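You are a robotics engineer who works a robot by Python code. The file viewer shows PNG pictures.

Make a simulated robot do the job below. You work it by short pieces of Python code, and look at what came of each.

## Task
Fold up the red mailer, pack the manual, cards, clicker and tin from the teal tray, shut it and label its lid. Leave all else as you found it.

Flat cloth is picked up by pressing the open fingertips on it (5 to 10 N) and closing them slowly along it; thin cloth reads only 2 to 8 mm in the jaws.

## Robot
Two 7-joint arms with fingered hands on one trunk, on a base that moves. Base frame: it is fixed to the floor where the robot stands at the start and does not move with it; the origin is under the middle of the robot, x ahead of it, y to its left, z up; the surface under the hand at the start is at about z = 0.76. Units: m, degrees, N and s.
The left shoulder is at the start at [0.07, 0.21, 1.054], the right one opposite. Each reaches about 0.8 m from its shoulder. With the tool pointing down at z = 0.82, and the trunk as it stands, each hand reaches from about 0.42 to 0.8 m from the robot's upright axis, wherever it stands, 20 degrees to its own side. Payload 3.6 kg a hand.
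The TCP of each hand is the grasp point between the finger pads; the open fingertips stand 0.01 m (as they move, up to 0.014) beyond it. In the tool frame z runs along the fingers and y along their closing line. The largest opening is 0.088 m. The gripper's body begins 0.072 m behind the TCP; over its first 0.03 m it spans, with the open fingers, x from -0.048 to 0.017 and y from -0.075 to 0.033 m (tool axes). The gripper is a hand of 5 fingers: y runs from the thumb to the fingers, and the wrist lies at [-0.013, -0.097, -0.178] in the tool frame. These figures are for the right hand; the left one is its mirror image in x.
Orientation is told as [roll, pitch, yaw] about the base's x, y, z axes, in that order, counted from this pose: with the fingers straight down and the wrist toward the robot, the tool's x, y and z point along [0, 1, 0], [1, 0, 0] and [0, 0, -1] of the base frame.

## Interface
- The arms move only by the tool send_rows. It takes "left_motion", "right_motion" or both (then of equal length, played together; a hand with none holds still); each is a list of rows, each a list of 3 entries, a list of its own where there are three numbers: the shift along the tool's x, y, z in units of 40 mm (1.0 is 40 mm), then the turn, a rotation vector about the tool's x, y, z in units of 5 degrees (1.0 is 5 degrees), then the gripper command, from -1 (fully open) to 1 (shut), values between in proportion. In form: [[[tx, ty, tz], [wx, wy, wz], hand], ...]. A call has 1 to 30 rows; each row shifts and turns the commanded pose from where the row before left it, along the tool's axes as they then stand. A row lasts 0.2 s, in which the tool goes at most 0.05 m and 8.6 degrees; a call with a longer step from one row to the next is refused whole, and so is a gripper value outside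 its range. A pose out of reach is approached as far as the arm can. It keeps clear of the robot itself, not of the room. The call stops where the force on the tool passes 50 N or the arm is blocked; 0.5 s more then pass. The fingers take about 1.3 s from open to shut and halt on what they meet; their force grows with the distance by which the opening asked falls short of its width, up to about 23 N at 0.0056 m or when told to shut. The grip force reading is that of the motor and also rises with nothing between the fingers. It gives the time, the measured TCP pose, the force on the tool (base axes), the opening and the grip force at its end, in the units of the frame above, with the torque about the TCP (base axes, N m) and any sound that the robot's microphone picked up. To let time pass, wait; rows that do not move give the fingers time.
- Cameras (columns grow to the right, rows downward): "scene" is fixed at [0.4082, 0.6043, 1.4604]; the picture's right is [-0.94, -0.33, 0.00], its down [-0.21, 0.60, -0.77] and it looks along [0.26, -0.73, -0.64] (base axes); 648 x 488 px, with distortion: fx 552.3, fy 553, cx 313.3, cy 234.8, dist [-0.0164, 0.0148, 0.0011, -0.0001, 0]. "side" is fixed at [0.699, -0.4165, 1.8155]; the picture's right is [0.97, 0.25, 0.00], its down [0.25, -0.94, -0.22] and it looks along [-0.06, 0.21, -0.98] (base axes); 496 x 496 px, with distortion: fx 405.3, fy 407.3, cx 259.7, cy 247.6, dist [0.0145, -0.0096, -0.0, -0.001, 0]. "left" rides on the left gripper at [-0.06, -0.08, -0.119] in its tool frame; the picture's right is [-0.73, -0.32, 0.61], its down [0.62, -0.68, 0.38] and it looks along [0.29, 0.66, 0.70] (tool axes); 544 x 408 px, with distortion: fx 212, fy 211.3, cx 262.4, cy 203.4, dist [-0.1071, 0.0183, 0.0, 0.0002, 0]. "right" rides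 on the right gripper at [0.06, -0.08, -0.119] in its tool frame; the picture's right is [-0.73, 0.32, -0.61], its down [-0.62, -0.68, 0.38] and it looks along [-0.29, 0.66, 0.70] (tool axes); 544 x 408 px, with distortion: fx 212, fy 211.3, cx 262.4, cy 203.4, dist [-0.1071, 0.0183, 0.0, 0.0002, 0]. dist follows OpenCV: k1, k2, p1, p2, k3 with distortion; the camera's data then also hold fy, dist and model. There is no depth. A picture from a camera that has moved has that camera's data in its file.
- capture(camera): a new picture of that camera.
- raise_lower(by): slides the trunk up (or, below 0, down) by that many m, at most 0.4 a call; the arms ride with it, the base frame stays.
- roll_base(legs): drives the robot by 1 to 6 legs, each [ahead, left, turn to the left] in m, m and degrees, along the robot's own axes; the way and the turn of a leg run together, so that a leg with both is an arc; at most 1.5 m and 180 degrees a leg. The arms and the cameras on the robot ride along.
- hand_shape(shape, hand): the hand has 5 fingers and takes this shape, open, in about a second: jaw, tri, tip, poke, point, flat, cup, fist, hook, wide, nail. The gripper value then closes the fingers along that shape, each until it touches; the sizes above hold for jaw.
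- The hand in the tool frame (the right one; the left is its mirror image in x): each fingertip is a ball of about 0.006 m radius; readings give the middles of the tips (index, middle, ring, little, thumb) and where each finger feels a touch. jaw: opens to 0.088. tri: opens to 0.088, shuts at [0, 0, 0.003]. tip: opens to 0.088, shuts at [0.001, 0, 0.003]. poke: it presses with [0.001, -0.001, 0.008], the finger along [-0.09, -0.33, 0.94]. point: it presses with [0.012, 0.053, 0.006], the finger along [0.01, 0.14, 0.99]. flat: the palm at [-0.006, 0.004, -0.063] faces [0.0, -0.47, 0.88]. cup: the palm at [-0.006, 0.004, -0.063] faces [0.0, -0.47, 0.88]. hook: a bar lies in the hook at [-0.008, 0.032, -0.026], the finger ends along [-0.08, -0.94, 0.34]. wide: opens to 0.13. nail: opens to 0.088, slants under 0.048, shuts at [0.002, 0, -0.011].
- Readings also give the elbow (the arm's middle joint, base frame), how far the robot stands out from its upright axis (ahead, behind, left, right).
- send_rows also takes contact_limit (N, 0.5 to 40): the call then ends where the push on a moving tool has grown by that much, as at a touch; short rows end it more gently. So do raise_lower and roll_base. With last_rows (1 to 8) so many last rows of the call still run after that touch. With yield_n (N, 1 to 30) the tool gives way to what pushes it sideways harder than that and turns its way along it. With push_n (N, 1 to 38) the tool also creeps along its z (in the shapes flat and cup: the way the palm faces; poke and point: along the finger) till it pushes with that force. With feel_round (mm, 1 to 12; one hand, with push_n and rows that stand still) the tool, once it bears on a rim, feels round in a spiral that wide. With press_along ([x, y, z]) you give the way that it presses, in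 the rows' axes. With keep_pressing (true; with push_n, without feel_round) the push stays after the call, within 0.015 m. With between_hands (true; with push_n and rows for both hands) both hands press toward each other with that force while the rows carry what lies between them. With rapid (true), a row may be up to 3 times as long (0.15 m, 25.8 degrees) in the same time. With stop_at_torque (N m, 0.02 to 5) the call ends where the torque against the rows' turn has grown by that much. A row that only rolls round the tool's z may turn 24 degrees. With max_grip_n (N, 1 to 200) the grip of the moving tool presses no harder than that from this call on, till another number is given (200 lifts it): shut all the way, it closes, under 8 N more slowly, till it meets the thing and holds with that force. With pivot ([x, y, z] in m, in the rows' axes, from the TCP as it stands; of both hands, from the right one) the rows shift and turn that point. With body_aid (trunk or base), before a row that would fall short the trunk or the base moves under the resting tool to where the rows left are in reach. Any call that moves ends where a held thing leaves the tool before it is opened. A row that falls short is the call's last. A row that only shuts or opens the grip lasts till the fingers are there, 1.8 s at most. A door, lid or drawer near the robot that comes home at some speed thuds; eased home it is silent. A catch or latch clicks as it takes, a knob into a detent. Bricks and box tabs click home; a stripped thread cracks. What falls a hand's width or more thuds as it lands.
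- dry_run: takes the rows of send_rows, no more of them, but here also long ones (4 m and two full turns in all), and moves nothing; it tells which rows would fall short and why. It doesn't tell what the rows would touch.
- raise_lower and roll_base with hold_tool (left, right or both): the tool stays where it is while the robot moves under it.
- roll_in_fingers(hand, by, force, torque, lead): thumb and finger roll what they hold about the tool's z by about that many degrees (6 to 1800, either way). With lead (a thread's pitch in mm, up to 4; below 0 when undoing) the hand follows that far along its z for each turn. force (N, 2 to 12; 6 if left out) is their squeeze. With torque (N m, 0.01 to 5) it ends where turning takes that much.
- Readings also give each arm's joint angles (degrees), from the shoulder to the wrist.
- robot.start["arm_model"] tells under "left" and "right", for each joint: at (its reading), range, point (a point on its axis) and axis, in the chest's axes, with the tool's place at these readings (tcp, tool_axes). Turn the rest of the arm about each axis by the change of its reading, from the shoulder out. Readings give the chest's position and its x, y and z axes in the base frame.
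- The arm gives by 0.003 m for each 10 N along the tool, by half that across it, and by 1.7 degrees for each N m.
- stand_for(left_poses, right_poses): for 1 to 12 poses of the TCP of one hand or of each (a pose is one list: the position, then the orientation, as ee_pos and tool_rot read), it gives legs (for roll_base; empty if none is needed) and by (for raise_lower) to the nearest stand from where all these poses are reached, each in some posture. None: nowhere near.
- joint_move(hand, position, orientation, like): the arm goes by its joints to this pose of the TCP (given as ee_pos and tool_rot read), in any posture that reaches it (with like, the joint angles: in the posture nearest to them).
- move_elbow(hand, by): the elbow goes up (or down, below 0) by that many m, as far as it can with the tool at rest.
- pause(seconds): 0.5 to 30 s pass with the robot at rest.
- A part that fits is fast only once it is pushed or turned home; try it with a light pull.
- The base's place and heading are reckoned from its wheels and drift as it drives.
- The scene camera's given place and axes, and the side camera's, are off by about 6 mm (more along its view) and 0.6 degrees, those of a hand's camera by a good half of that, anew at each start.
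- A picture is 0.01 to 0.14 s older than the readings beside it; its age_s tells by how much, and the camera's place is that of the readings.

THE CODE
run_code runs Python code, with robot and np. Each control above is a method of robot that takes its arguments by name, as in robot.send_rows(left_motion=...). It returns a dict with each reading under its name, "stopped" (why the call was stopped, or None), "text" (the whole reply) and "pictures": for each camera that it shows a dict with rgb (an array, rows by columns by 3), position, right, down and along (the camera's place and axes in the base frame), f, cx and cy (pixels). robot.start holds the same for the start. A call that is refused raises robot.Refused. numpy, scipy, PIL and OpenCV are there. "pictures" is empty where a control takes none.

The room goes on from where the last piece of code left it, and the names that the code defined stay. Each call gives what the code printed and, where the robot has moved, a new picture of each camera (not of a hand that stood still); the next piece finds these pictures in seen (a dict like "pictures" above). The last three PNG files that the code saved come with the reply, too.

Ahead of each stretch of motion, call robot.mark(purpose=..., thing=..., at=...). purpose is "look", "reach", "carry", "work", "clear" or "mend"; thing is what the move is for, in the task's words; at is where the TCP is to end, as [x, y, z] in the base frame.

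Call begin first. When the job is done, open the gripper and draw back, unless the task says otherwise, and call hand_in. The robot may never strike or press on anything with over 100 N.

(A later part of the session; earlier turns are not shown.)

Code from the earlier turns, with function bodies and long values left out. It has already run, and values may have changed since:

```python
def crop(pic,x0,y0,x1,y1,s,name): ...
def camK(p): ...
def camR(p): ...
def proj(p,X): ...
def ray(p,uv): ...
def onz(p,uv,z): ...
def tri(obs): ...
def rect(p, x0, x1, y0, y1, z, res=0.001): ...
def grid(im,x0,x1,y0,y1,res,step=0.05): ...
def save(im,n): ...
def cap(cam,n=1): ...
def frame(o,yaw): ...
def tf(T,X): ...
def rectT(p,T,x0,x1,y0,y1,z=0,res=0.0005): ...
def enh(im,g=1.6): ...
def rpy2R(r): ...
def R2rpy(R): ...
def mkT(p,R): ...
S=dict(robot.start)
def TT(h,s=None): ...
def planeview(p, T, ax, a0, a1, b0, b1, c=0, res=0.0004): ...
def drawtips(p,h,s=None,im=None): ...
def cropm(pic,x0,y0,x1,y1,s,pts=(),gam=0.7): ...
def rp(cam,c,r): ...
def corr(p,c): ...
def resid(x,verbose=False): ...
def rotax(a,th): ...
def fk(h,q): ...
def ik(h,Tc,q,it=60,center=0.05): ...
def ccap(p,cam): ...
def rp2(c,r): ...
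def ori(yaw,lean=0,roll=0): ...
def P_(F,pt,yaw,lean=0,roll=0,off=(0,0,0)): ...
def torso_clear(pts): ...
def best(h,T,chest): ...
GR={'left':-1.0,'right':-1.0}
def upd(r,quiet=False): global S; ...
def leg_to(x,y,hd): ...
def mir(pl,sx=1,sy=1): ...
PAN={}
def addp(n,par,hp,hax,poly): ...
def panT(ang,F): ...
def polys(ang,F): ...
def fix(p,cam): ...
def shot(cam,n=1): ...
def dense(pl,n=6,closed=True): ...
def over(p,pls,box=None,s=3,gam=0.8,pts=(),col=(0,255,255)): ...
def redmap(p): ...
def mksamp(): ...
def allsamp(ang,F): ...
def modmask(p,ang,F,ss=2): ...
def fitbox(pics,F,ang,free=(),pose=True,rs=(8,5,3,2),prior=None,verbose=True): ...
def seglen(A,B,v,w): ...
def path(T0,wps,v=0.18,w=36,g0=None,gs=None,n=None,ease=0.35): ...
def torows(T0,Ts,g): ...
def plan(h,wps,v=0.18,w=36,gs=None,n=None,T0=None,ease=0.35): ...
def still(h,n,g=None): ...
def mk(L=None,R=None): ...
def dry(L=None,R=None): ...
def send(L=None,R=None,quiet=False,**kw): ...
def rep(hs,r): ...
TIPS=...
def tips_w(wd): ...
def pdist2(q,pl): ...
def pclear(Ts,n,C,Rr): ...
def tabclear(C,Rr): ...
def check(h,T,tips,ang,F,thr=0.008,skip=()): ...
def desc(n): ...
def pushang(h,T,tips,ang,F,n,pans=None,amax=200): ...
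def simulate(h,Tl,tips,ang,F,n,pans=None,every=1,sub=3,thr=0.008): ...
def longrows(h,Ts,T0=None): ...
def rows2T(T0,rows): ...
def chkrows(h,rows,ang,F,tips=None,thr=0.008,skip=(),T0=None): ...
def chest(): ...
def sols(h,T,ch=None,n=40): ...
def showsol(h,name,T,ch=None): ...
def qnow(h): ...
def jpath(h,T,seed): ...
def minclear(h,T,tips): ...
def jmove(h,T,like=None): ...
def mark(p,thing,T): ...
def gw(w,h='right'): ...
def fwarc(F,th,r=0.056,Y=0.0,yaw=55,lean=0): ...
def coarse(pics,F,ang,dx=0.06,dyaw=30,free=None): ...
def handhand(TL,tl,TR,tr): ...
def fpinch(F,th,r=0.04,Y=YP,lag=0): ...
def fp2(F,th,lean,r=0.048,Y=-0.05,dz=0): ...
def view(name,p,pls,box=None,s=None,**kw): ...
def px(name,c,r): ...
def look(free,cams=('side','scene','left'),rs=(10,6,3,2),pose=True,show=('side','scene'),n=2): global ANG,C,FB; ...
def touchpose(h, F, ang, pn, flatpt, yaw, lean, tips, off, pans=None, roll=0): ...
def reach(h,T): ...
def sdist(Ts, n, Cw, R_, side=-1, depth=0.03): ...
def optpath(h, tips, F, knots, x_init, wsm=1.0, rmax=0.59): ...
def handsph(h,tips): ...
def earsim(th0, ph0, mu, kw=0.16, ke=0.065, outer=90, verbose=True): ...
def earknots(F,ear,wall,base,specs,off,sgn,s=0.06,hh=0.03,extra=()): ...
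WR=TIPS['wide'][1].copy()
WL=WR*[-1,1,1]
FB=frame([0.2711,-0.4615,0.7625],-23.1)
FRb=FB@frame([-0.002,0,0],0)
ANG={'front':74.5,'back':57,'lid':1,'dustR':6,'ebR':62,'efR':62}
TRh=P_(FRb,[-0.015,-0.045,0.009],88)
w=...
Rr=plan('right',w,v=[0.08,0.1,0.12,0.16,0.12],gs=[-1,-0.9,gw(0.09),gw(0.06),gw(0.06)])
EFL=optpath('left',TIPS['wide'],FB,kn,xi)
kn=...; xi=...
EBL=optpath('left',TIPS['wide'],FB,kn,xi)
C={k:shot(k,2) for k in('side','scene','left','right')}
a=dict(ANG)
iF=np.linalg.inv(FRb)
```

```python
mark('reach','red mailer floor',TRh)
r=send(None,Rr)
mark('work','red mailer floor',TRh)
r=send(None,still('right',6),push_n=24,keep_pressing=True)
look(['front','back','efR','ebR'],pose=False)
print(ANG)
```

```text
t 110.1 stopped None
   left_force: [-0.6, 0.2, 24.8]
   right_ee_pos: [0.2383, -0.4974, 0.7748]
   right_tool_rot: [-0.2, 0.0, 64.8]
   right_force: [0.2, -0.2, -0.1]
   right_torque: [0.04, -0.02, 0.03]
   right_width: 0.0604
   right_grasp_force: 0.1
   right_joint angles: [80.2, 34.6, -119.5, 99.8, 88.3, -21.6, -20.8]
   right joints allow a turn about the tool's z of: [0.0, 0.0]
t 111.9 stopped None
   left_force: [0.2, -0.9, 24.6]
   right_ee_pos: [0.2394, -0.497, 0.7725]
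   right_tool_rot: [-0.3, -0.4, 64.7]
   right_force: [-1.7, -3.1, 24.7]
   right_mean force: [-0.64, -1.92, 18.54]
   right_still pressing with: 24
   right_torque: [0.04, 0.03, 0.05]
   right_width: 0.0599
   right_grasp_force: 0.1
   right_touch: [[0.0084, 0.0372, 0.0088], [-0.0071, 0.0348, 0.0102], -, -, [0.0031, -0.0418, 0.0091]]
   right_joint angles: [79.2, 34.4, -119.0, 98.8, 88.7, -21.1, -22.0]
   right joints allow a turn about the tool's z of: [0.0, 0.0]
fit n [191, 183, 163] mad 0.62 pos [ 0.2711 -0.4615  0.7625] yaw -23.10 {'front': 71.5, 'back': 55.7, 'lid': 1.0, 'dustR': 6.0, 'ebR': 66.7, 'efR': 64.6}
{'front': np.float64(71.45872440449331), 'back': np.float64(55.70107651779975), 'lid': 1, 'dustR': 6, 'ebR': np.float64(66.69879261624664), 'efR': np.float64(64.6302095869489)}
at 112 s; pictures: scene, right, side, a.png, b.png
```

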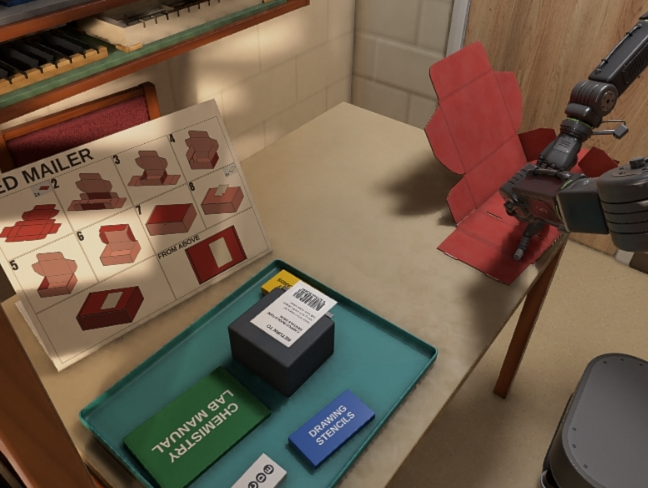

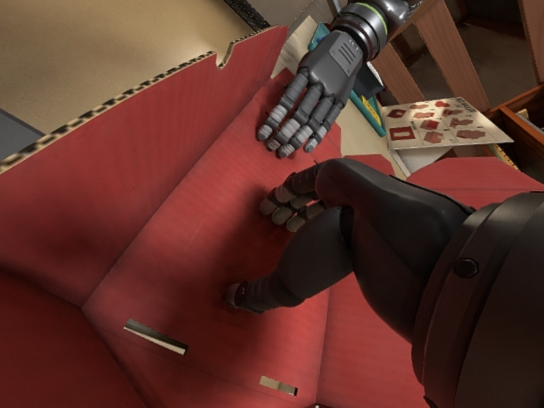

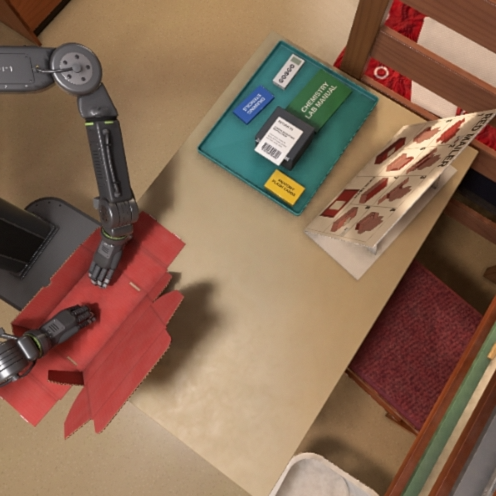

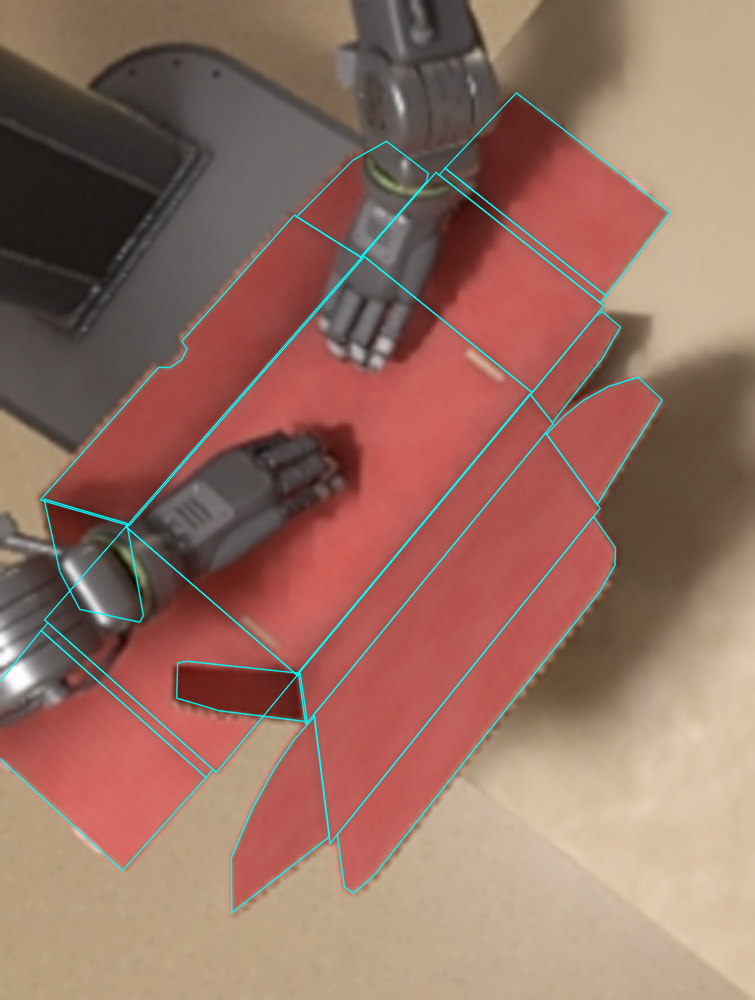

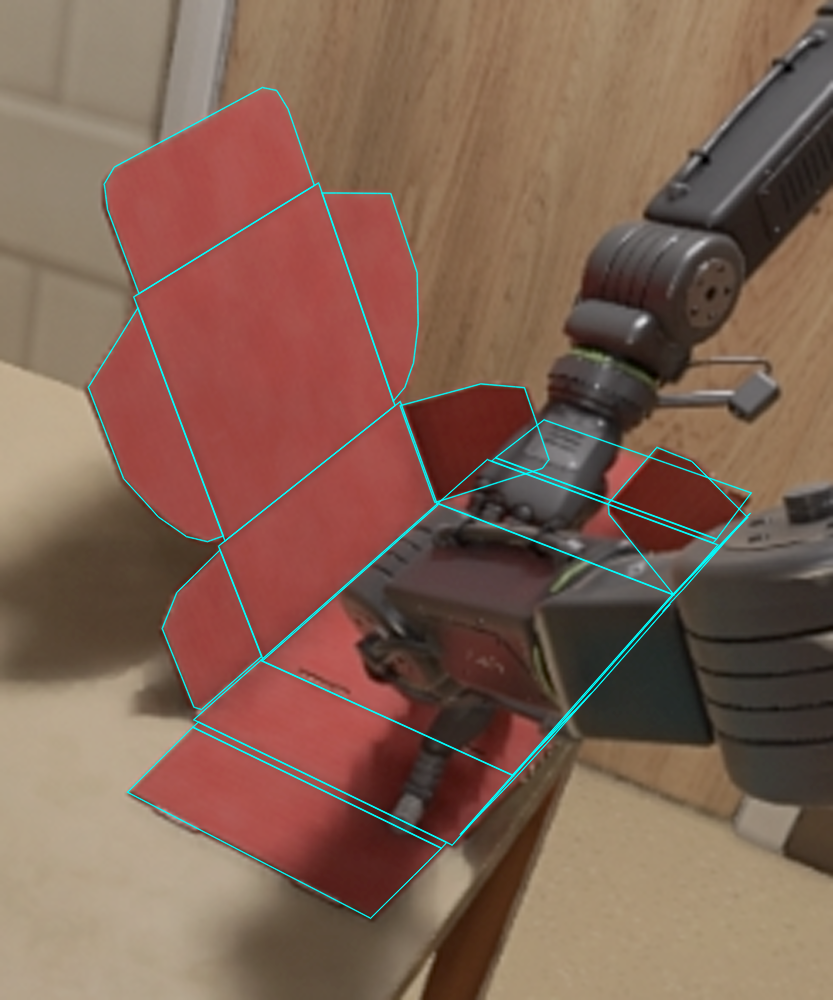

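```python
ANG.update(front=73.5,back=56.5,ebR=64,efR=64)
def showrows(h,rows,F,T0=None,step=1):
    iF=np.linalg.inv(F)
    for i,(T,r) in enumerate(zip(rows2T(TT(h) if T0 is None else T0,rows),rows)):
        if i%step and i!=len(rows)-1: continue
        Tb=iF@T; wd=(1-r[2])/2*(0.13 if S[h+'_shape']=='wide' else 0.088); tp=tips_w(wd)*([-1,1,1] if h=='left' else 1)
        print(i,'tcp',Tb[:3,3].round(3),'mid',tf(Tb,tp[1]).round(3),'th',tf(Tb,tp[4]).round(3),np.round(R2rpy(Tb[:3,:3])),round(wd,3),'reach %.3f'%reach(h,T))
wps=[P_(FB,[-0.038,0.085,0.025],-85,0,0,WL),P_(FB,[-0.045,0.175,0.05],-76,0,0,WL),P_(FB,[-0.09,0.218,0.052],-62,0,0,WL),P_(FB,[-0.13,0.203,0.033],-48,-3,0,WL),P_(FB,[-0.118,0.183,0.024],-45,-4,1,WL)]
L1=plan('left',wps,v=0.16,w=36)
showrows('left',L1,FB); chkrows('left',L1,ANG,FB)
L2=plan('left',EFL,v=0.07,w=28,T0=wps[-1])
showrows('left',L2,FB,T0=wps[-1])
for T in rows2T(wps[-1],L2): print(handhand(T,TIPS['wide'],TT('right'),tips_w(0.06)),end=' ')
dry(L1+L2)
```

```text
0 tcp [-0.052  0.141  0.   ] mid [-0.039  0.071  0.012] th [-0.055  0.211  0.011] [  0.  -1. -86.] 0.13 reach 0.443
1 tcp [-0.053  0.158  0.016] mid [-0.038  0.089  0.027] th [-0.059  0.228  0.029] [  0.   0. -85.] 0.13 reach 0.434
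2 tcp [-0.057  0.186  0.028] mid [-0.038  0.118  0.039] th [-0.066  0.256  0.04 ] [  0.   0. -82.] 0.13 reach 0.428
3 tcp [-0.063  0.217  0.036] mid [-0.04   0.15   0.047] th [-0.076  0.286  0.048] [  0.   0. -79.] 0.13 reach 0.424
4 tcp [-0.072  0.245  0.04 ] mid [-0.046  0.179  0.05 ] th [-0.089  0.313  0.052] [  0.   0. -75.] 0.13 reach 0.421
5 tcp [-0.098  0.268  0.041] mid [-0.064  0.205  0.051] th [-0.122  0.334  0.053] [  0.   0. -69.] 0.13 reach 0.404
6 tcp [-0.128  0.277  0.041] mid [-0.088  0.218  0.052] th [-0.159  0.34   0.054] [  0.   0. -63.] 0.13 reach 0.379
7 tcp [-0.157  0.265  0.037] mid [-0.11   0.211  0.047] th [-0.195  0.323  0.051] [ -0.   1. -56.] 0.13 reach 0.345
8 tcp [-0.183  0.251  0.028] mid [-0.13   0.203  0.035] th [-0.227  0.305  0.044] [ -0.   3. -50.] 0.13 reach 0.318
9 tcp [-0.178  0.237  0.021] mid [-0.123  0.192  0.027] th [-0.226  0.287  0.038] [  1.   4. -46.] 0.13 reach 0.312
10 tcp [-0.174  0.227  0.018] mid [-0.118  0.183  0.024] th [-0.223  0.276  0.035] [  1.   4. -45.] 0.13 reach 0.309
  chk left 0 {'base': ('middle', 6), 'topL': ('thumb', 5), 'inL': ('thumb', 5), 'table': ('thumb', 7)}
  chk left 10 {'efL': ('little', 4)}
0 tcp [-0.172  0.226  0.015] mid [-0.116  0.182  0.023] th [-0.22   0.275  0.031] [  1.   2. -45.] 0.13 reach 0.313
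1 tcp [-0.164  0.222  0.009] mid [-0.109  0.179  0.022] th [-0.213  0.273  0.019] [  1.  -2. -45.] 0.13 reach 0.325
2 tcp [-0.154  0.223  0.009] mid [-0.101  0.177  0.024] th [-0.2    0.276  0.017] [  0.  -3. -48.] 0.13 reach 0.337
3 tcp [-0.141  0.227  0.013] mid [-0.091  0.177  0.026] th [-0.183  0.283  0.023] [  0.  -2. -52.] 0.13 reach 0.349
4 tcp [-0.127  0.23   0.017] mid [-0.081  0.177  0.029] th [-0.165  0.289  0.028] [ -0.  -1. -56.] 0.13 reach 0.363
5 tcp [-0.114  0.232  0.02 ] mid [-0.072  0.175  0.031] th [-0.147  0.294  0.031] [ -1.  -1. -61.] 0.13 reach 0.377
6 tcp [-0.1    0.23   0.021] mid [-0.063  0.17   0.032] th [-0.129  0.294  0.033] [ -0.  -0. -65.] 0.13 reach 0.391
7 tcp [-0.087  0.226  0.023] mid [-0.054  0.163  0.034] th [-0.11   0.292  0.035] [ -0.  -0. -70.] 0.13 reach 0.404
8 tcp [-0.075  0.221  0.025] mid [-0.048  0.155  0.035] th [-0.093  0.288  0.037] [  0.   0. -75.] 0.13 reach 0.416
9 tcp [-0.064  0.212  0.027] mid [-0.043  0.144  0.038] th [-0.075  0.281  0.04 ] [  0.   0. -80.] 0.13 reach 0.428
10 tcp [-0.054  0.203  0.03 ] mid [-0.04   0.133  0.041] th [-0.059  0.272  0.042] [  0.   0. -85.] 0.13 reach 0.439
11 tcp [-0.047  0.194  0.032] mid [-0.039  0.123  0.042] th [-0.045  0.264  0.044] [  0.   0. -91.] 0.13 reach 0.449
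12 tcp [-0.042  0.186  0.033] mid [-0.041  0.115  0.043] th [-0.033  0.255  0.045] [  0.   0. -96.] 0.13 reach 0.458
13 tcp [-0.037  0.177  0.033] mid [-0.043  0.107  0.044] th [-0.022  0.246  0.045] [   0.    0. -102.] 0.13 reach 0.467
14 tcp [-0.034  0.171  0.033] mid [-0.046  0.101  0.044] th [-0.014  0.238  0.045] [   0.    0. -106.] 0.13 reach 0.474
15 tcp [-0.033  0.169  0.033] mid [-0.046  0.099  0.044] th [-0.011  0.235  0.045] [   0.    0. -108.] 0.13 reach 0.476
(191, 'index', 'indexP') (185, 'index', 'indexP') (181, 'index', 'indexP') (177, 'index', 'indexP') (173, 'index', 'indexP') (169, 'index', 'middleP') (162, 'middle', 'middleP') (152, 'middle', 'middleP') (143, 'middle', 'middleP') (131, 'middle', 'middleP') (119, 'ring', 'middleP') (108, 'ring', 'middleP') (98, 'ring', 'middleP') (90, 'ring', 'middleP') (83, 'little', 'middleP') (81, 'little', 'middleP') DRY 27 0 every row is in reach
left fingertips at the last pose, as now bent (base frame): [[0.259, -0.342, 0.796], [0.269, -0.352, 0.794], [0.279, -0.361, 0.797], [0.295, -0.368, 0.815], [0.354, -0.238, 0.799]]
at 112 s; pictures: scene, side
```

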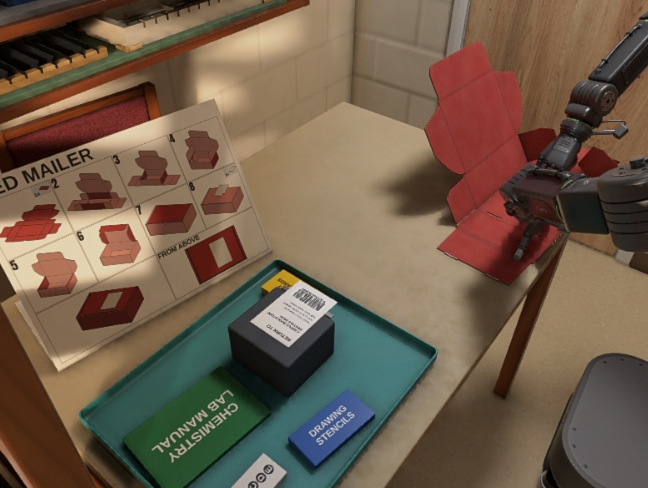

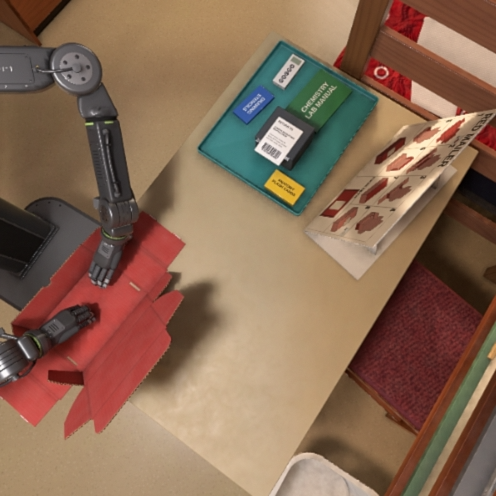

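```python
mark('reach','left front ear of the red mailer',wps[-1])
r=send(L1)
print((np.linalg.inv(FB)@TT('left'))[:3,3].round(4),(np.linalg.inv(FB)@wps[-1])[:3,3].round(4))
err=np.linalg.norm(TT('left')[:3,3]-wps[-1][:3,3])
if err<0.009 and not r['stopped']:
    L2=plan('left',EFL,v=0.07,w=28)
    mark('work','left front ear of the red mailer',EFL[-1])
    r=send(L2,contact_limit=None) if False else send(L2)
ANG['efL']=125
look(['front','efL'],pose=False)
```

```text
t 114.7 stopped None
   left_ee_pos: [0.2002, -0.183, 0.7751]
   left_tool_rot: [1.6, 5.3, -68.0]
   left_force: [-0.2, -0.3, 0.6]
   left_torque: [-0.01, -0.01, 0.04]
   left_width: 0.1299
   left_grasp_force: 0.0
   left_joint angles: [58.5, 80.8, -107.4, 129.6, 37.4, -28.1, 18.8]
   right_force: [-0.7, 0.8, 23.1]
   left joints allow a turn about the tool's z of: [0.0, -60.0]
[-0.1745  0.2284  0.0126] [-0.1744  0.2272  0.0181]
t 118.3 stopped None
   left_ee_pos: [0.3068, -0.2933, 0.7925]
   left_tool_rot: [-0.2, -0.2, -130.9]
   left_force: [1.0, 1.2, 0.7]
   left_torque: [-0.01, -0.02, 0.01]
   left_width: 0.1293
   left_grasp_force: 0.0
   left_touch: [[-0.0077, 0.0756, -0.0077], -, -, -, -]
   left_joint angles: [75.9, 46.3, -106.9, 87.5, 123.1, -56.6, -91.8]
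   right_force: [-0.7, 0.5, 24.2]
   left joints allow a turn about the tool's z of: [120.0, -40.0]
fit n [170, 211, 90] mad 0.56 pos [ 0.2711 -0.4615  0.7625] yaw -23.10 {'front': 73.7, 'back': 56.5, 'lid': 1.0, 'dustR': 6.0, 'ebR': 64.0, 'efR': 64.0, 'efL': 123.4}
at 118 s; pictures: scene, right, left, side, a.png, b.png
```

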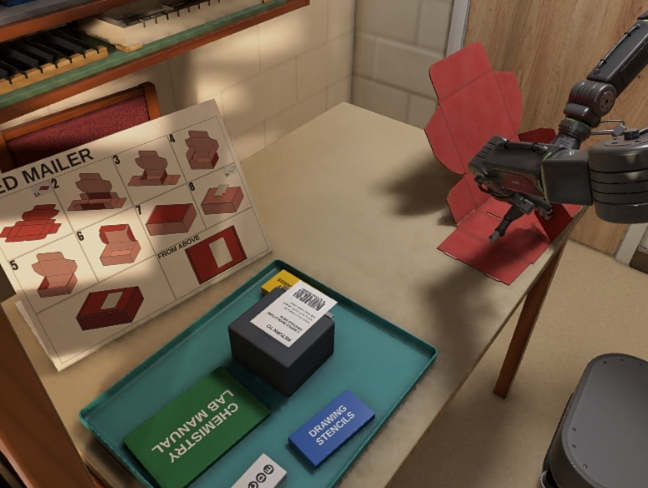

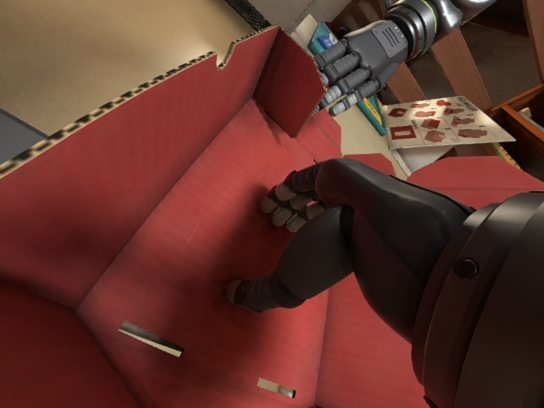

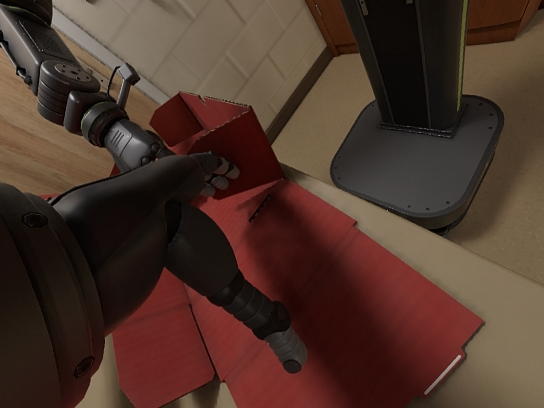

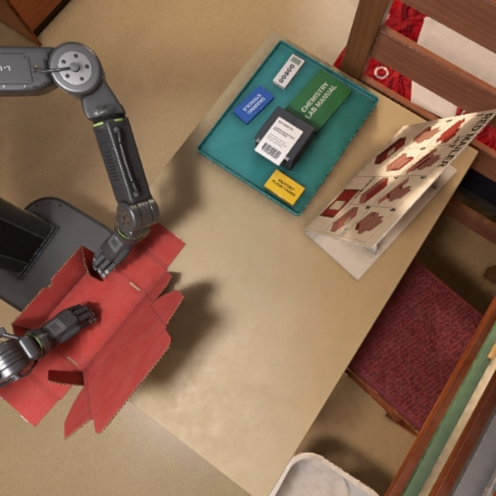

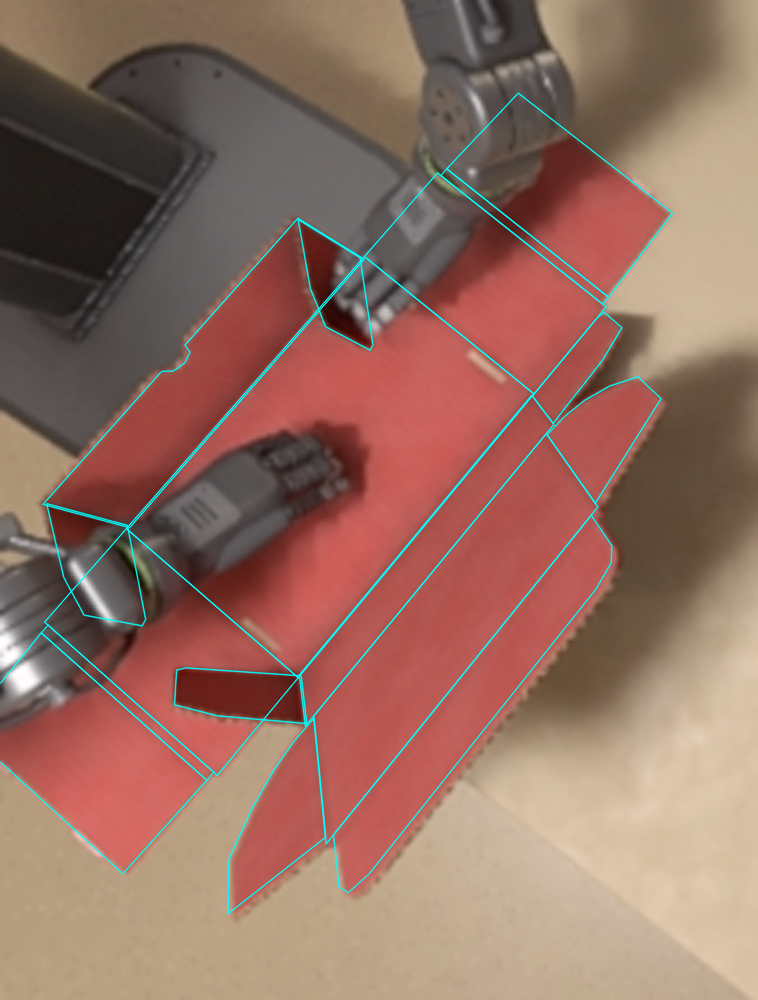

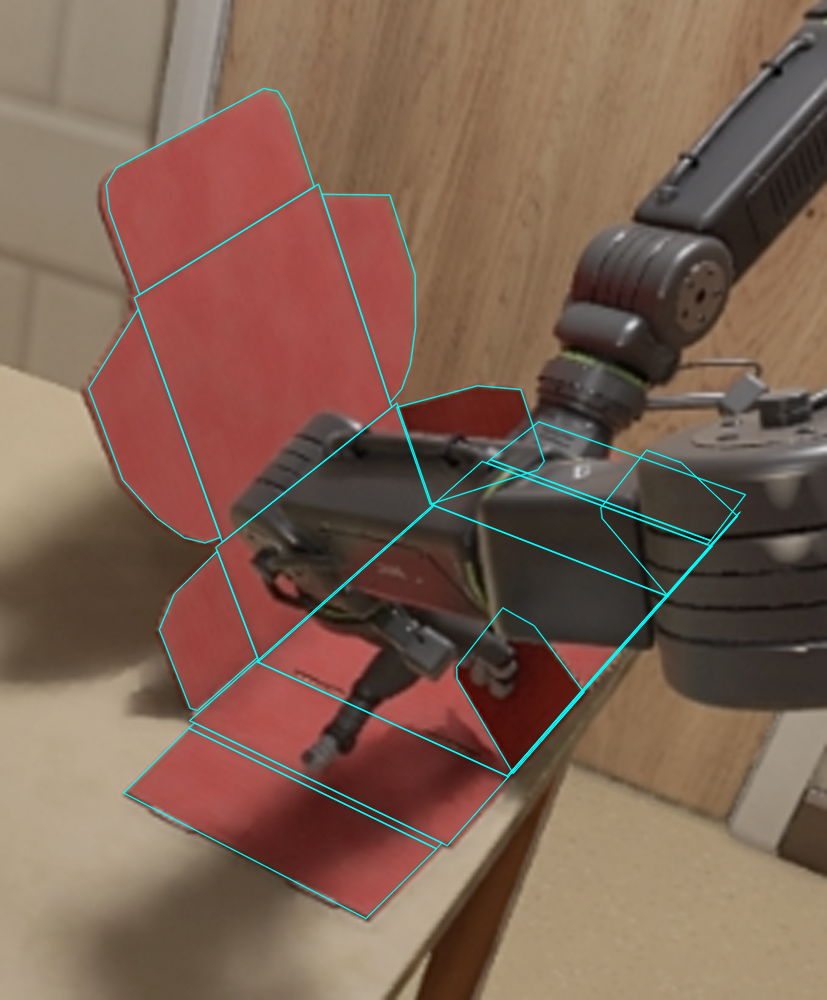

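```python
base=dict(ANG); base['efL']=62
for rmax in (0.59,0.605,0.62):
    kn,xi=earknots(FB,'ebL','back',base,[(0,56.5,-85,0),(20,58,-90,0)],WL,1)
    o=optpath('left',TIPS['wide'],FB,kn,xi,rmax=rmax)
    dry(longrows('left',[P_(FB,[0.05,0.23,0.04],-85,0,0,WL)]+o))
print(tf(np.linalg.inv(FB)@chest(),[0.068,0.21,0]))
```

```text
{'ebL': 0} [0.121 0.198 0.012] [-82.   1.   2.] c4.2 reach 0.590 ('ebL', 'index', array([0.115, 0.202])) {'ebL': ('index', 0)}
{'ebL': 20} [0.096 0.19  0.025] [-92.   2.   2.] c1.4 reach 0.590 ('ebL', 'middleP', array([0.142, 0.203])) {'ebL': ('middleP', 0)}
DRY 3 0 every row is in reach
left fingertips at the last pose, as now bent (base frame): [[0.423, -0.317, 0.789], [0.436, -0.325, 0.789], [0.449, -0.33, 0.792], [0.464, -0.331, 0.812], [0.486, -0.191, 0.786]]
{'ebL': 0} [0.121 0.196 0.013] [-87.   1.   1.] c3.7 reach 0.605 ('ebL', 'index', array([0.116, 0.202])) {'ebL': ('index', 0)}
{'ebL': 20} [0.096 0.189 0.025] [-94.   3.  -0.] c1.3 reach 0.605 ('ebL', 'index', array([0.118, 0.203])) {'ebL': ('index', 0)}
DRY 3 0 left hand would fall short: row 3 (row 3: joint 5, 6 at its end (1 is at the shoulder); short by 0.003 m and 2.0 degrees; the last pose is in reach with the trunk moved by -0.05 m; with body_aid the robot looks for a place from which the rows are in reach)
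left fingertips at the last pose, as now bent (base frame): [[0.423, -0.318, 0.79], [0.435, -0.326, 0.789], [0.448, -0.333, 0.792], [0.464, -0.334, 0.81], [0.492, -0.196, 0.784]]
{'ebL': 0} [0.121 0.195 0.012] [-90.   1.  -2.] c3.5 reach 0.620 ('ebL', 'index', array([0.117, 0.202])) {'ebL': ('index', 0)}
{'ebL': 20} [0.096 0.188 0.025] [-95.   3.  -1.] c1.3 reach 0.607 ('ebL', 'index', array([0.119, 0.202])) {'ebL': ('index', 0)}
DRY 3 0 left hand would fall short: row 2, 3 (row 2: joint 6 at its end (1 is at the shoulder); short by 0.019 m and 1.0 degrees; the last pose is in reach with the trunk moved by -0.05 m; with body_aid the robot looks for a place from which the rows are in reach)
left fingertips at the last pose, as now bent (base frame): [[0.423, -0.318, 0.79], [0.435, -0.326, 0.789], [0.448, -0.333, 0.792], [0.464, -0.335, 0.81], [0.494, -0.197, 0.784]]
[-0.409   0.1678  0.411 ]
at 118 s; pictures: scene, side
```

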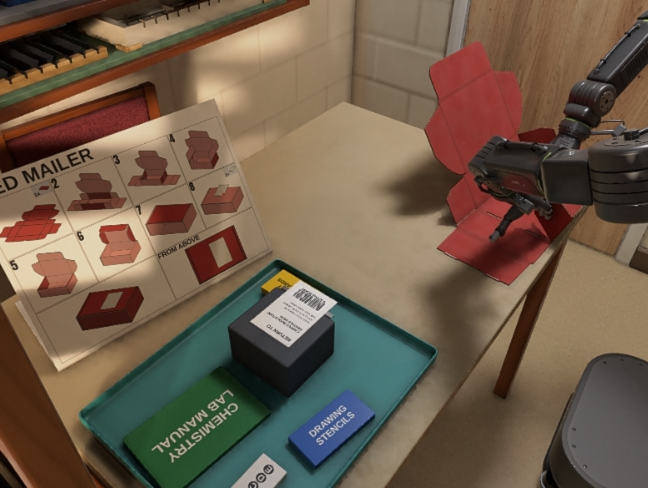

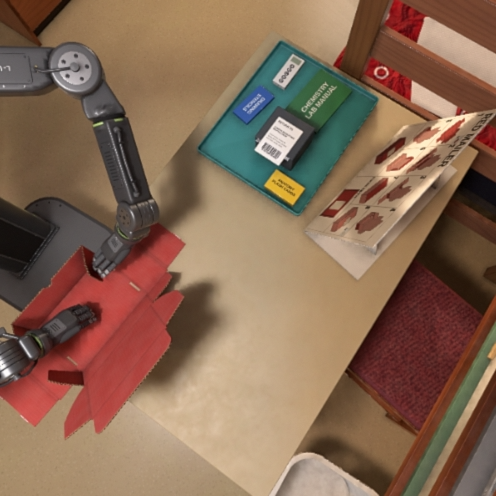

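```python
def contact_pose(h,tips,F,ang,panel,uv,sphere_pt,yaw,lean,roll,rad=0.0062):
    Ts=panT(ang,F); p=tf(Ts[panel],[uv[0],uv[1],-0.0025-rad]); R=F[:3,:3]@ori(yaw,lean,roll)
    return mkT(p-R@sphere_pt,R)
def score_pose(h,tips,F,ang,panel,T,HS=None):
    C_,R_,N_=HS or handsph(h,tips); Cw=tf(T,C_); Ts=panT(ang,F); o={}
    for n in PAN:
        o[n]=(sdist(Ts,n,Cw,R_) if n==panel else pclear(Ts,n,Cw,R_)).min()
    o['table']=tabclear(Cw,R_).min(); return o
tw_=TIPS['wide']; HS=handsph('left',tw_); idx=tw_[0]*[-1,1,1]
for ph,th in ((0,56.5),(20,58),(45,58)):
    a=dict(base); a['ebL']=ph; a['back']=th; out=[]
    for uv in ((0.115,0.183),(0.125,0.18),(0.135,0.178),(0.125,0.187)):
      for yaw in range(-80,11,10):
        for lean in range(-30,41,10):
            for roll in range(-60,61,10):
                T=contact_pose('left',tw_,FB,a,'ebL',uv,idx,yaw,lean,roll)
                if reach('left',T)>0.585: continue
                o=score_pose('left',tw_,FB,a,'ebL',T,HS)
                if o['ebL']<-0.001: continue
                m=min(v for k,v in o.items() if k!='ebL')
                if m>0.003: out.append((round(m*1000,1),uv,yaw,lean,roll,round(reach('left',T),3),min((k for k in o if k!='ebL'),key=o.get)))
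    out.sort(key=lambda x:abs(x[3])+abs(x[4])-min(x[0],8)*3)
    print(ph,len(out)); [print('  ',x) for x in out[:14]]
```

```text
0 0
20 42
   (np.float64(8.7), (0.115, 0.183), -40, 0, -50, np.float64(0.585), 'table')
   (np.float64(16.6), (0.125, 0.18), -40, 0, -50, np.float64(0.585), 'table')
   (np.float64(24.8), (0.135, 0.178), -40, 0, -50, np.float64(0.585), 'table')
   (np.float64(17.9), (0.125, 0.187), -40, 0, -50, np.float64(0.585), 'table')
   (np.float64(9.4), (0.115, 0.183), -40, -10, -50, np.float64(0.579), 'table')
   (np.float64(17.4), (0.125, 0.18), -40, -10, -50, np.float64(0.579), 'table')
   (np.float64(9.7), (0.125, 0.18), -30, 0, -60, np.float64(0.575), 'table')
   (np.float64(25.5), (0.135, 0.178), -40, -10, -50, np.float64(0.58), 'table')
   (np.float64(17.8), (0.135, 0.178), -30, 0, -60, np.float64(0.575), 'table')
   (np.float64(18.7), (0.125, 0.187), -40, -10, -50, np.float64(0.58), 'table')
   (np.float64(11.0), (0.125, 0.187), -30, 0, -60, np.float64(0.576), 'table')
   (np.float64(10.5), (0.115, 0.183), -40, -20, -50, np.float64(0.578), 'table')
   (np.float64(18.5), (0.125, 0.18), -40, -20, -50, np.float64(0.579), 'table')
   (np.float64(11.1), (0.125, 0.18), -30, -10, -60, np.float64(0.568), 'table')
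45 505
   (np.float64(37.8), (0.115, 0.183), -80, 0, -10, np.float64(0.561), 'outL')
   (np.float64(19.4), (0.115, 0.183), -80, 10, 0, np.float64(0.55), 'table')
   (np.float64(33.6), (0.125, 0.18), -80, 0, -10, np.float64(0.564), 'dustL')
   (np.float64(26.8), (0.125, 0.18), -80, 10, 0, np.float64(0.552), 'table')
   (np.float64(26.0), (0.135, 0.178), -80, 0, -10, np.float64(0.566), 'dustL')
   (np.float64(26.3), (0.135, 0.178), -80, 10, 0, np.float64(0.554), 'dustL')
   (np.float64(32.9), (0.135, 0.178), -70, 0, -10, np.float64(0.54), 'dustL')
   (np.float64(38.1), (0.125, 0.187), -80, 0, -10, np.float64(0.56), 'dustL')
   (np.float64(29.4), (0.125, 0.187), -80, 10, 0, np.float64(0.549), 'table')
   (np.float64(45.2), (0.125, 0.187), -70, 0, -10, np.float64(0.534), 'dustL')
   (np.float64(29.4), (0.125, 0.187), -70, 10, 0, np.float64(0.519), 'table')
   (np.float64(18.4), (0.115, 0.183), -80, 10, -10, np.float64(0.577), 'table')
   (np.float64(33.0), (0.115, 0.183), -70, 0, -20, np.float64(0.563), 'outL')
   (np.float64(18.4), (0.115, 0.183), -70, 10, -10, np.float64(0.548), 'table')
at 118 s; pictures: none, as the robot has not moved
```

```python
def earfollow(h,tips,F,ang,ear,Tlist,ph0=0):
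    C_,R_,N_=handsph(h,tips); ph=ph0; a=dict(ang)
    for i,T in enumerate(Tlist):
        Cw=tf(T,C_)
        while ph<150:
            a[ear]=ph; Ts=panT(a,F); d=pclear(Ts,ear,Cw,R_)
            if d.min()>0: break
            ph+=0.5
        j=d.argmin(); q=tf(np.linalg.inv(Ts[ear]),Cw[j]); d2=pdist2(q[None,:2],PAN[ear]['poly'])[0]
        tipq=tf(np.linalg.inv(Ts[ear]),tf(T,tips[0]*([-1,1,1] if h=='left' else 1)))
        print(i,'ph',ph,str(N_[j]),q.round(3),'gap %.1f'%(d[j]*1000),'offnormal %.0f'%np.degrees(np.arctan2(d2,-(q[2]+0.001))),'idx tip',tipq.round(3),'reach %.3f'%reach(h,T),check(h,T,tips,a,F,0.004,skip=(ear,)))
ent=[P_(FB,[-0.03,0.135,0.046],-98,0,0,WL),P_(FB,[-0.02,0.18,0.045],-90,0,0,WL),P_(FB,[0.04,0.215,0.03],-82,0,0,WL),P_(FB,[0.10,0.222,0.016],-78,0,0,WL),P_(FB,[0.123,0.214,0.014],-77,0,0,WL)]
push=[P_(FB,[0.121,0.196,0.014],-79,0,0,WL),P_(FB,[0.108,0.18,0.02],-84,0,0,WL),P_(FB,[0.088,0.168,0.03],-88,0,0,WL),P_(FB,[0.064,0.153,0.042],-88,0,0,WL),P_(FB,[0.051,0.128,0.053],-79,0,0,WL),P_(FB,[0.054,0.11,0.055],-65,0,0,WL),P_(FB,[0.06,0.095,0.053],-56,0,0,WL)]
L1=plan('left',ent,v=[0.1,0.14,0.16,0.14,0.08],w=30)
L2=plan('left',push,v=0.06,w=28,T0=ent[-1])
chkrows('left',L1,base,FB)
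a=dict(base); a['back']=58
earfollow('left',tw_,FB,a,'ebL',rows2T(ent[-1],L2))
print(len(L1),len(L2)); dry((L1+L2)[:30])
```

```text
chk left 0 {'efL': ('indexP', -1)}
  chk left 1 {'efL': ('indexP', -3)}
  chk left 2 {'efL': ('index', -7)}
  chk left 3 {'efL': ('middle', 5)}
0 ph 0 index [ 0.114  0.211 -0.012] gap 10.1 offnormal 49 idx tip [ 0.11   0.208 -0.016] reach 0.588 {}
1 ph 0 index [ 0.122  0.206 -0.004] gap 1.7 offnormal 68 idx tip [ 0.11   0.198 -0.015] reach 0.586 {}
2 ph 12.5 indexP [ 0.132  0.204 -0.007] gap 0.4 offnormal 47 idx tip [ 0.108  0.184 -0.024] reach 0.584 {}
3 ph 23.5 indexP [ 0.132  0.197 -0.01 ] gap 0.4 offnormal 0 idx tip [ 0.107  0.175 -0.021] reach 0.579 {}
4 ph 33.0 indexP [ 0.131  0.196 -0.01 ] gap 0.0 offnormal 0 idx tip [ 0.106  0.172 -0.017] reach 0.571 {}
5 ph 42.5 indexP [ 0.13   0.197 -0.01 ] gap 0.2 offnormal 0 idx tip [ 0.105  0.173 -0.012] reach 0.561 {}
6 ph 50.5 indexP [ 0.129  0.2   -0.009] gap 0.2 offnormal 15 idx tip [ 0.104  0.175 -0.009] reach 0.550 {}
7 ph 61.0 index [ 0.103  0.179 -0.009] gap 0.4 offnormal 0 idx tip [ 0.103  0.179 -0.009] reach 0.539 {}
8 ph 69.5 index [ 0.103  0.181 -0.008] gap 0.1 offnormal 0 idx tip [ 0.103  0.181 -0.008] reach 0.525 {}
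9 ph 78.5 index [ 0.104  0.183 -0.009] gap 0.3 offnormal 0 idx tip [ 0.104  0.183 -0.009] reach 0.511 {}
10 ph 87.0 index [ 0.105  0.186 -0.009] gap 0.4 offnormal 0 idx tip [ 0.105  0.186 -0.009] reach 0.497 {}
11 ph 94.0 index [ 0.106  0.187 -0.008] gap 0.0 offnormal 0 idx tip [ 0.106  0.187 -0.008] reach 0.483 {}
12 ph 101.5 index [ 0.107  0.187 -0.009] gap 0.5 offnormal 0 idx tip [ 0.107  0.187 -0.009] reach 0.467 {}
13 ph 108.5 index [ 0.109  0.187 -0.008] gap 0.3 offnormal 0 idx tip [ 0.109  0.187 -0.008] reach 0.452 {}
14 ph 116.0 index [ 0.11   0.187 -0.008] gap 0.0 offnormal 0 idx tip [ 0.11   0.187 -0.008] reach 0.440 {}
15 ph 123.5 middle [ 0.116  0.174 -0.008] gap 0.1 offnormal 0 idx tip [ 0.111  0.186 -0.009] reach 0.432 {}
16 ph 126.5 middle [ 0.116  0.174 -0.009] gap 0.3 offnormal 0 idx tip [ 0.111  0.186 -0.009] reach 0.430 {}
11 17
DRY 28 0 every row is in reach
left fingertips at the last pose, as now bent (base frame): [[0.351, -0.4, 0.817], [0.366, -0.398, 0.816], [0.38, -0.395, 0.819], [0.393, -0.387, 0.838], [0.329, -0.26, 0.819]]
at 118 s; pictures: scene, side
```

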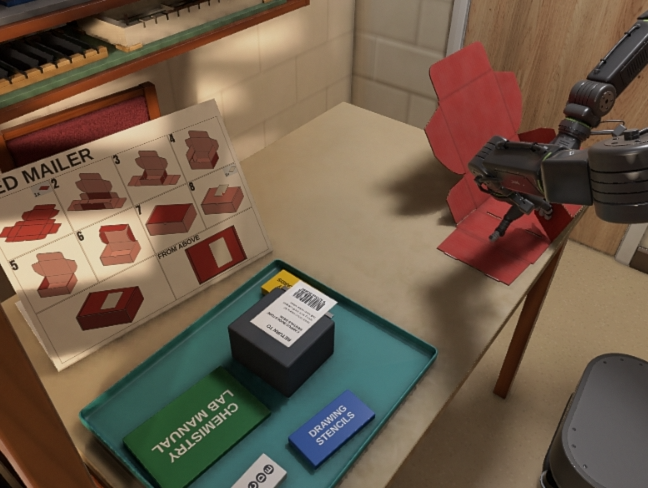

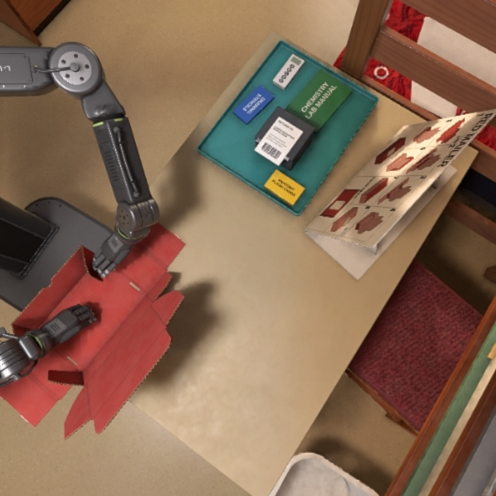

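```python
ent=[P_(FB,[-0.03,0.135,0.046],-98,0,0,WL),P_(FB,[-0.017,0.18,0.045],-90,0,0,WL),P_(FB,[0.04,0.215,0.03],-82,0,0,WL),P_(FB,[0.10,0.224,0.016],-78,0,0,WL),P_(FB,[0.124,0.212,0.013],-77,0,0,WL)]
push=[P_(FB,[0.123,0.199,0.013],-79,0,0,WL),P_(FB,[0.110,0.191,0.016],-83,0,0,WL),P_(FB,[0.098,0.180,0.023],-86,0,0,WL),P_(FB,[0.082,0.168,0.032],-88,0,0,WL),P_(FB,[0.062,0.151,0.043],-87,0,0,WL),P_(FB,[0.051,0.128,0.053],-79,0,0,WL),P_(FB,[0.054,0.11,0.055],-65,0,0,WL),P_(FB,[0.061,0.093,0.053],-55,0,0,WL)]
L1=plan('left',ent,v=[0.1,0.14,0.16,0.14,0.08],w=30)
L2=plan('left',push,v=[0.04,0.04,0.05,0.06,0.06,0.06,0.06,0.06],w=28,T0=ent[-1])
for dY in (0,0.003,-0.003):
    print('dY',dY)
    Fx=FB@mkT([0,-dY,0],np.eye(3))
    earfollow('left',tw_,Fx,a,'ebL',rows2T(ent[-1],L2)[:8 if dY else 99])
print(len(L1),len(L2)); dry((L1+L2)[:30])
```

```text
dY 0
0 ph 0 index [ 0.118  0.212 -0.01 ] gap 9.9 offnormal 57 idx tip [ 0.11   0.207 -0.018] reach 0.589 {}
1 ph 0 index [ 0.122  0.208 -0.007] gap 4.0 offnormal 60 idx tip [ 0.11   0.2   -0.017] reach 0.589 {}
2 ph 4.0 index [ 0.12   0.202 -0.008] gap 0.5 offnormal 35 idx tip [ 0.108  0.194 -0.017] reach 0.587 {}
3 ph 14.0 index [ 0.125  0.204 -0.006] gap 0.3 offnormal 52 idx tip [ 0.105  0.187 -0.019] reach 0.583 {}
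4 ph 24.0 indexP [ 0.129  0.203 -0.008] gap 0.3 offnormal 38 idx tip [ 0.105  0.18  -0.019] reach 0.577 {}
5 ph 33.5 indexP [ 0.129  0.2   -0.01 ] gap 0.6 offnormal 18 idx tip [ 0.104  0.176 -0.016] reach 0.569 {}
6 ph 42.5 indexP [ 0.129  0.201 -0.009] gap 0.4 offnormal 19 idx tip [ 0.104  0.176 -0.012] reach 0.560 {}
7 ph 50.5 index [ 0.124  0.197 -0.009] gap 0.3 offnormal 0 idx tip [ 0.103  0.177 -0.009] reach 0.548 {}
8 ph 61.0 index [ 0.103  0.179 -0.008] gap 0.0 offnormal 0 idx tip [ 0.103  0.179 -0.008] reach 0.536 {}
9 ph 71.0 index [ 0.103  0.181 -0.009] gap 0.5 offnormal 0 idx tip [ 0.103  0.181 -0.009] reach 0.523 {}
10 ph 79.5 index [ 0.104  0.184 -0.008] gap 0.1 offnormal 0 idx tip [ 0.104  0.184 -0.008] reach 0.509 {}
11 ph 88.0 index [ 0.105  0.186 -0.008] gap 0.3 offnormal 0 idx tip [ 0.105  0.186 -0.008] reach 0.495 {}
12 ph 95.5 index [ 0.106  0.187 -0.009] gap 0.4 offnormal 0 idx tip [ 0.106  0.187 -0.009] reach 0.480 {}
13 ph 102.5 index [ 0.107  0.187 -0.008] gap 0.1 offnormal 0 idx tip [ 0.107  0.187 -0.008] reach 0.464 {}
14 ph 110.0 index [ 0.109  0.187 -0.009] gap 0.4 offnormal 0 idx tip [ 0.109  0.187 -0.009] reach 0.449 {}
15 ph 118.0 index [ 0.11   0.187 -0.009] gap 0.4 offnormal 0 idx tip [ 0.11   0.187 -0.009] reach 0.438 {}
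16 ph 126.0 middle [ 0.116  0.174 -0.009] gap 0.4 offnormal 0 idx tip [ 0.111  0.187 -0.009] reach 0.430 {}
17 ph 128.5 middle [ 0.117  0.174 -0.008] gap 0.1 offnormal 0 idx tip [ 0.111  0.187 -0.009] reach 0.428 {}
dY 0.003
0 ph 0 index [ 0.118  0.215 -0.01 ] gap 12.5 offnormal 62 idx tip [ 0.11   0.21  -0.018] reach 0.589 {}
1 ph 0 index [ 0.118  0.208 -0.01 ] gap 6.5 offnormal 48 idx tip [ 0.11   0.203 -0.017] reach 0.589 {}
2 ph 1.0 index [ 0.116  0.203 -0.007] gap 0.3 offnormal 42 idx tip [ 0.108  0.197 -0.014] reach 0.587 {}
3 ph 11.5 index [ 0.121  0.204 -0.006] gap 0.0 offnormal 53 idx tip [ 0.105  0.191 -0.017] reach 0.583 {}
4 ph 21.5 index [ 0.125  0.202 -0.008] gap 0.2 offnormal 36 idx tip [ 0.105  0.184 -0.018] reach 0.577 {}
5 ph 31.0 indexP [ 0.129  0.203 -0.008] gap 0.3 offnormal 41 idx tip [ 0.104  0.179 -0.016] reach 0.569 {}
6 ph 40.5 index [ 0.125  0.199 -0.009] gap 0.5 offnormal 9 idx tip [ 0.104  0.178 -0.012] reach 0.560 {}
7 ph 48.5 index [ 0.12   0.195 -0.009] gap 0.0 offnormal 0 idx tip [ 0.103  0.179 -0.009] reach 0.548 {}
dY -0.003
0 ph 0 index [ 0.118  0.209 -0.01 ] gap 7.5 offnormal 51 idx tip [ 0.11   0.204 -0.018] reach 0.589 {}
1 ph 0 index [ 0.122  0.205 -0.007] gap 1.5 offnormal 51 idx tip [ 0.11   0.197 -0.017] reach 0.589 {}
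2 ph 6.5 index [ 0.124  0.202 -0.008] gap 0.3 offnormal 33 idx tip [ 0.108  0.19  -0.02 ] reach 0.587 {}
3 ph 16.5 indexP [ 0.129  0.204 -0.006] gap 0.1 offnormal 51 idx tip [ 0.105  0.183 -0.021] reach 0.583 {}
4 ph 26.0 indexP [ 0.129  0.2   -0.01 ] gap 0.4 offnormal 16 idx tip [ 0.105  0.177 -0.02 ] reach 0.577 {}
5 ph 35.0 indexP [ 0.129  0.198 -0.01 ] gap 0.5 offnormal 1 idx tip [ 0.104  0.173 -0.016] reach 0.569 {}
6 ph 44.5 indexP [ 0.129  0.198 -0.01 ] gap 0.7 offnormal 3 idx tip [ 0.104  0.173 -0.012] reach 0.560 {}
7 ph 53.0 index [ 0.103  0.174 -0.009] gap 0.4 offnormal 0 idx tip [ 0.103  0.174 -0.009] reach 0.548 {}
11 18
DRY 29 0 every row is in reach
left fingertips at the last pose, as now bent (base frame): [[0.351, -0.402, 0.817], [0.366, -0.4, 0.816], [0.38, -0.397, 0.819], [0.393, -0.389, 0.838], [0.327, -0.263, 0.818]]
at 118 s; pictures: scene, side
```

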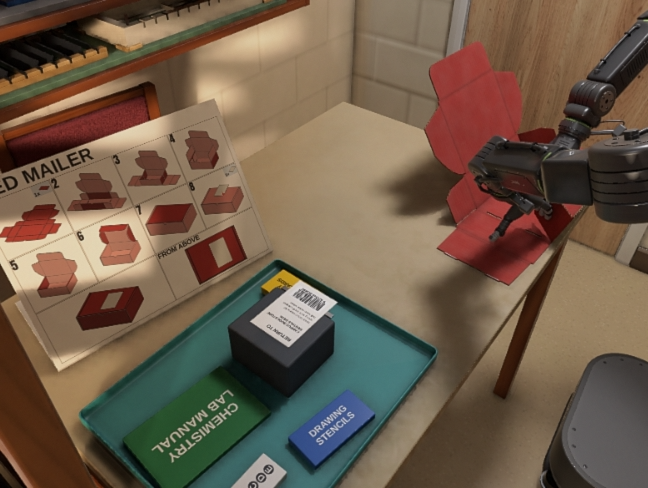

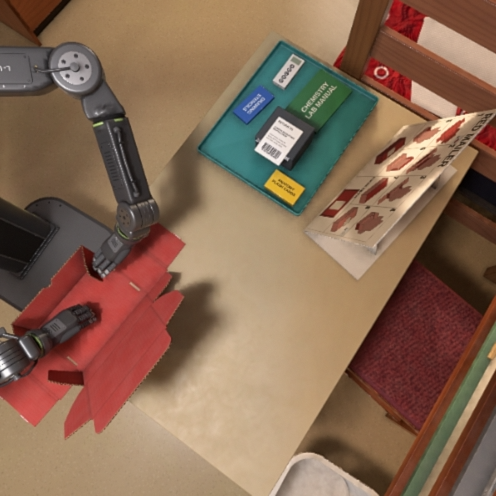

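```python
mark('reach','left back ear of the red mailer',ent[-1])
r=send(L1)
print(tf(np.linalg.inv(FB)@TT('left'),WL).round(4))
ANG['efL']=60
look(['front','efL','back','ebL'],pose=False,cams=('side','scene','left','right'),show=())
tp=tf(TT('left'),np.array(S['left_fingertips']))
pl=polys(ANG,FB); sub=[pl['ebL'],pl['dustL'],pl['outL']]
view('a',C['left'],sub,pts=tp); view('b',C['scene'],sub,pts=tp); view('c',C['side'],sub,pts=tp)
```

```text
t 121.2 stopped None
   left_ee_pos: [0.4724, -0.2439, 0.7656]
   left_tool_rot: [0.1, 0.1, -100.0]
   left_force: [0.2, 0.2, 0.5]
   left_torque: [0.01, 0.01, 0.04]
   left_width: 0.1294
   left_grasp_force: 0.1
   left_joint angles: [68.6, 32.5, -97.8, 36.7, 136.0, -63.1, -98.4]
   right_force: [-0.7, 0.5, 24.3]
   left joints allow a turn about the tool's z of: [10.0, -50.0]
[0.1243 0.2124 0.0137]
fit n [189, 182, 64, 79] mad 0.60 pos [ 0.2711 -0.4615  0.7625] yaw -23.10 {'front': 71.7, 'back': 55.7, 'lid': 1.0, 'dustR': 6.0, 'ebR': 64.0, 'efR': 64.0, 'efL': 62.3, 'ebL': -2.0}
at 121 s; pictures: scene, left, side, a.png, b.png, c.png
```

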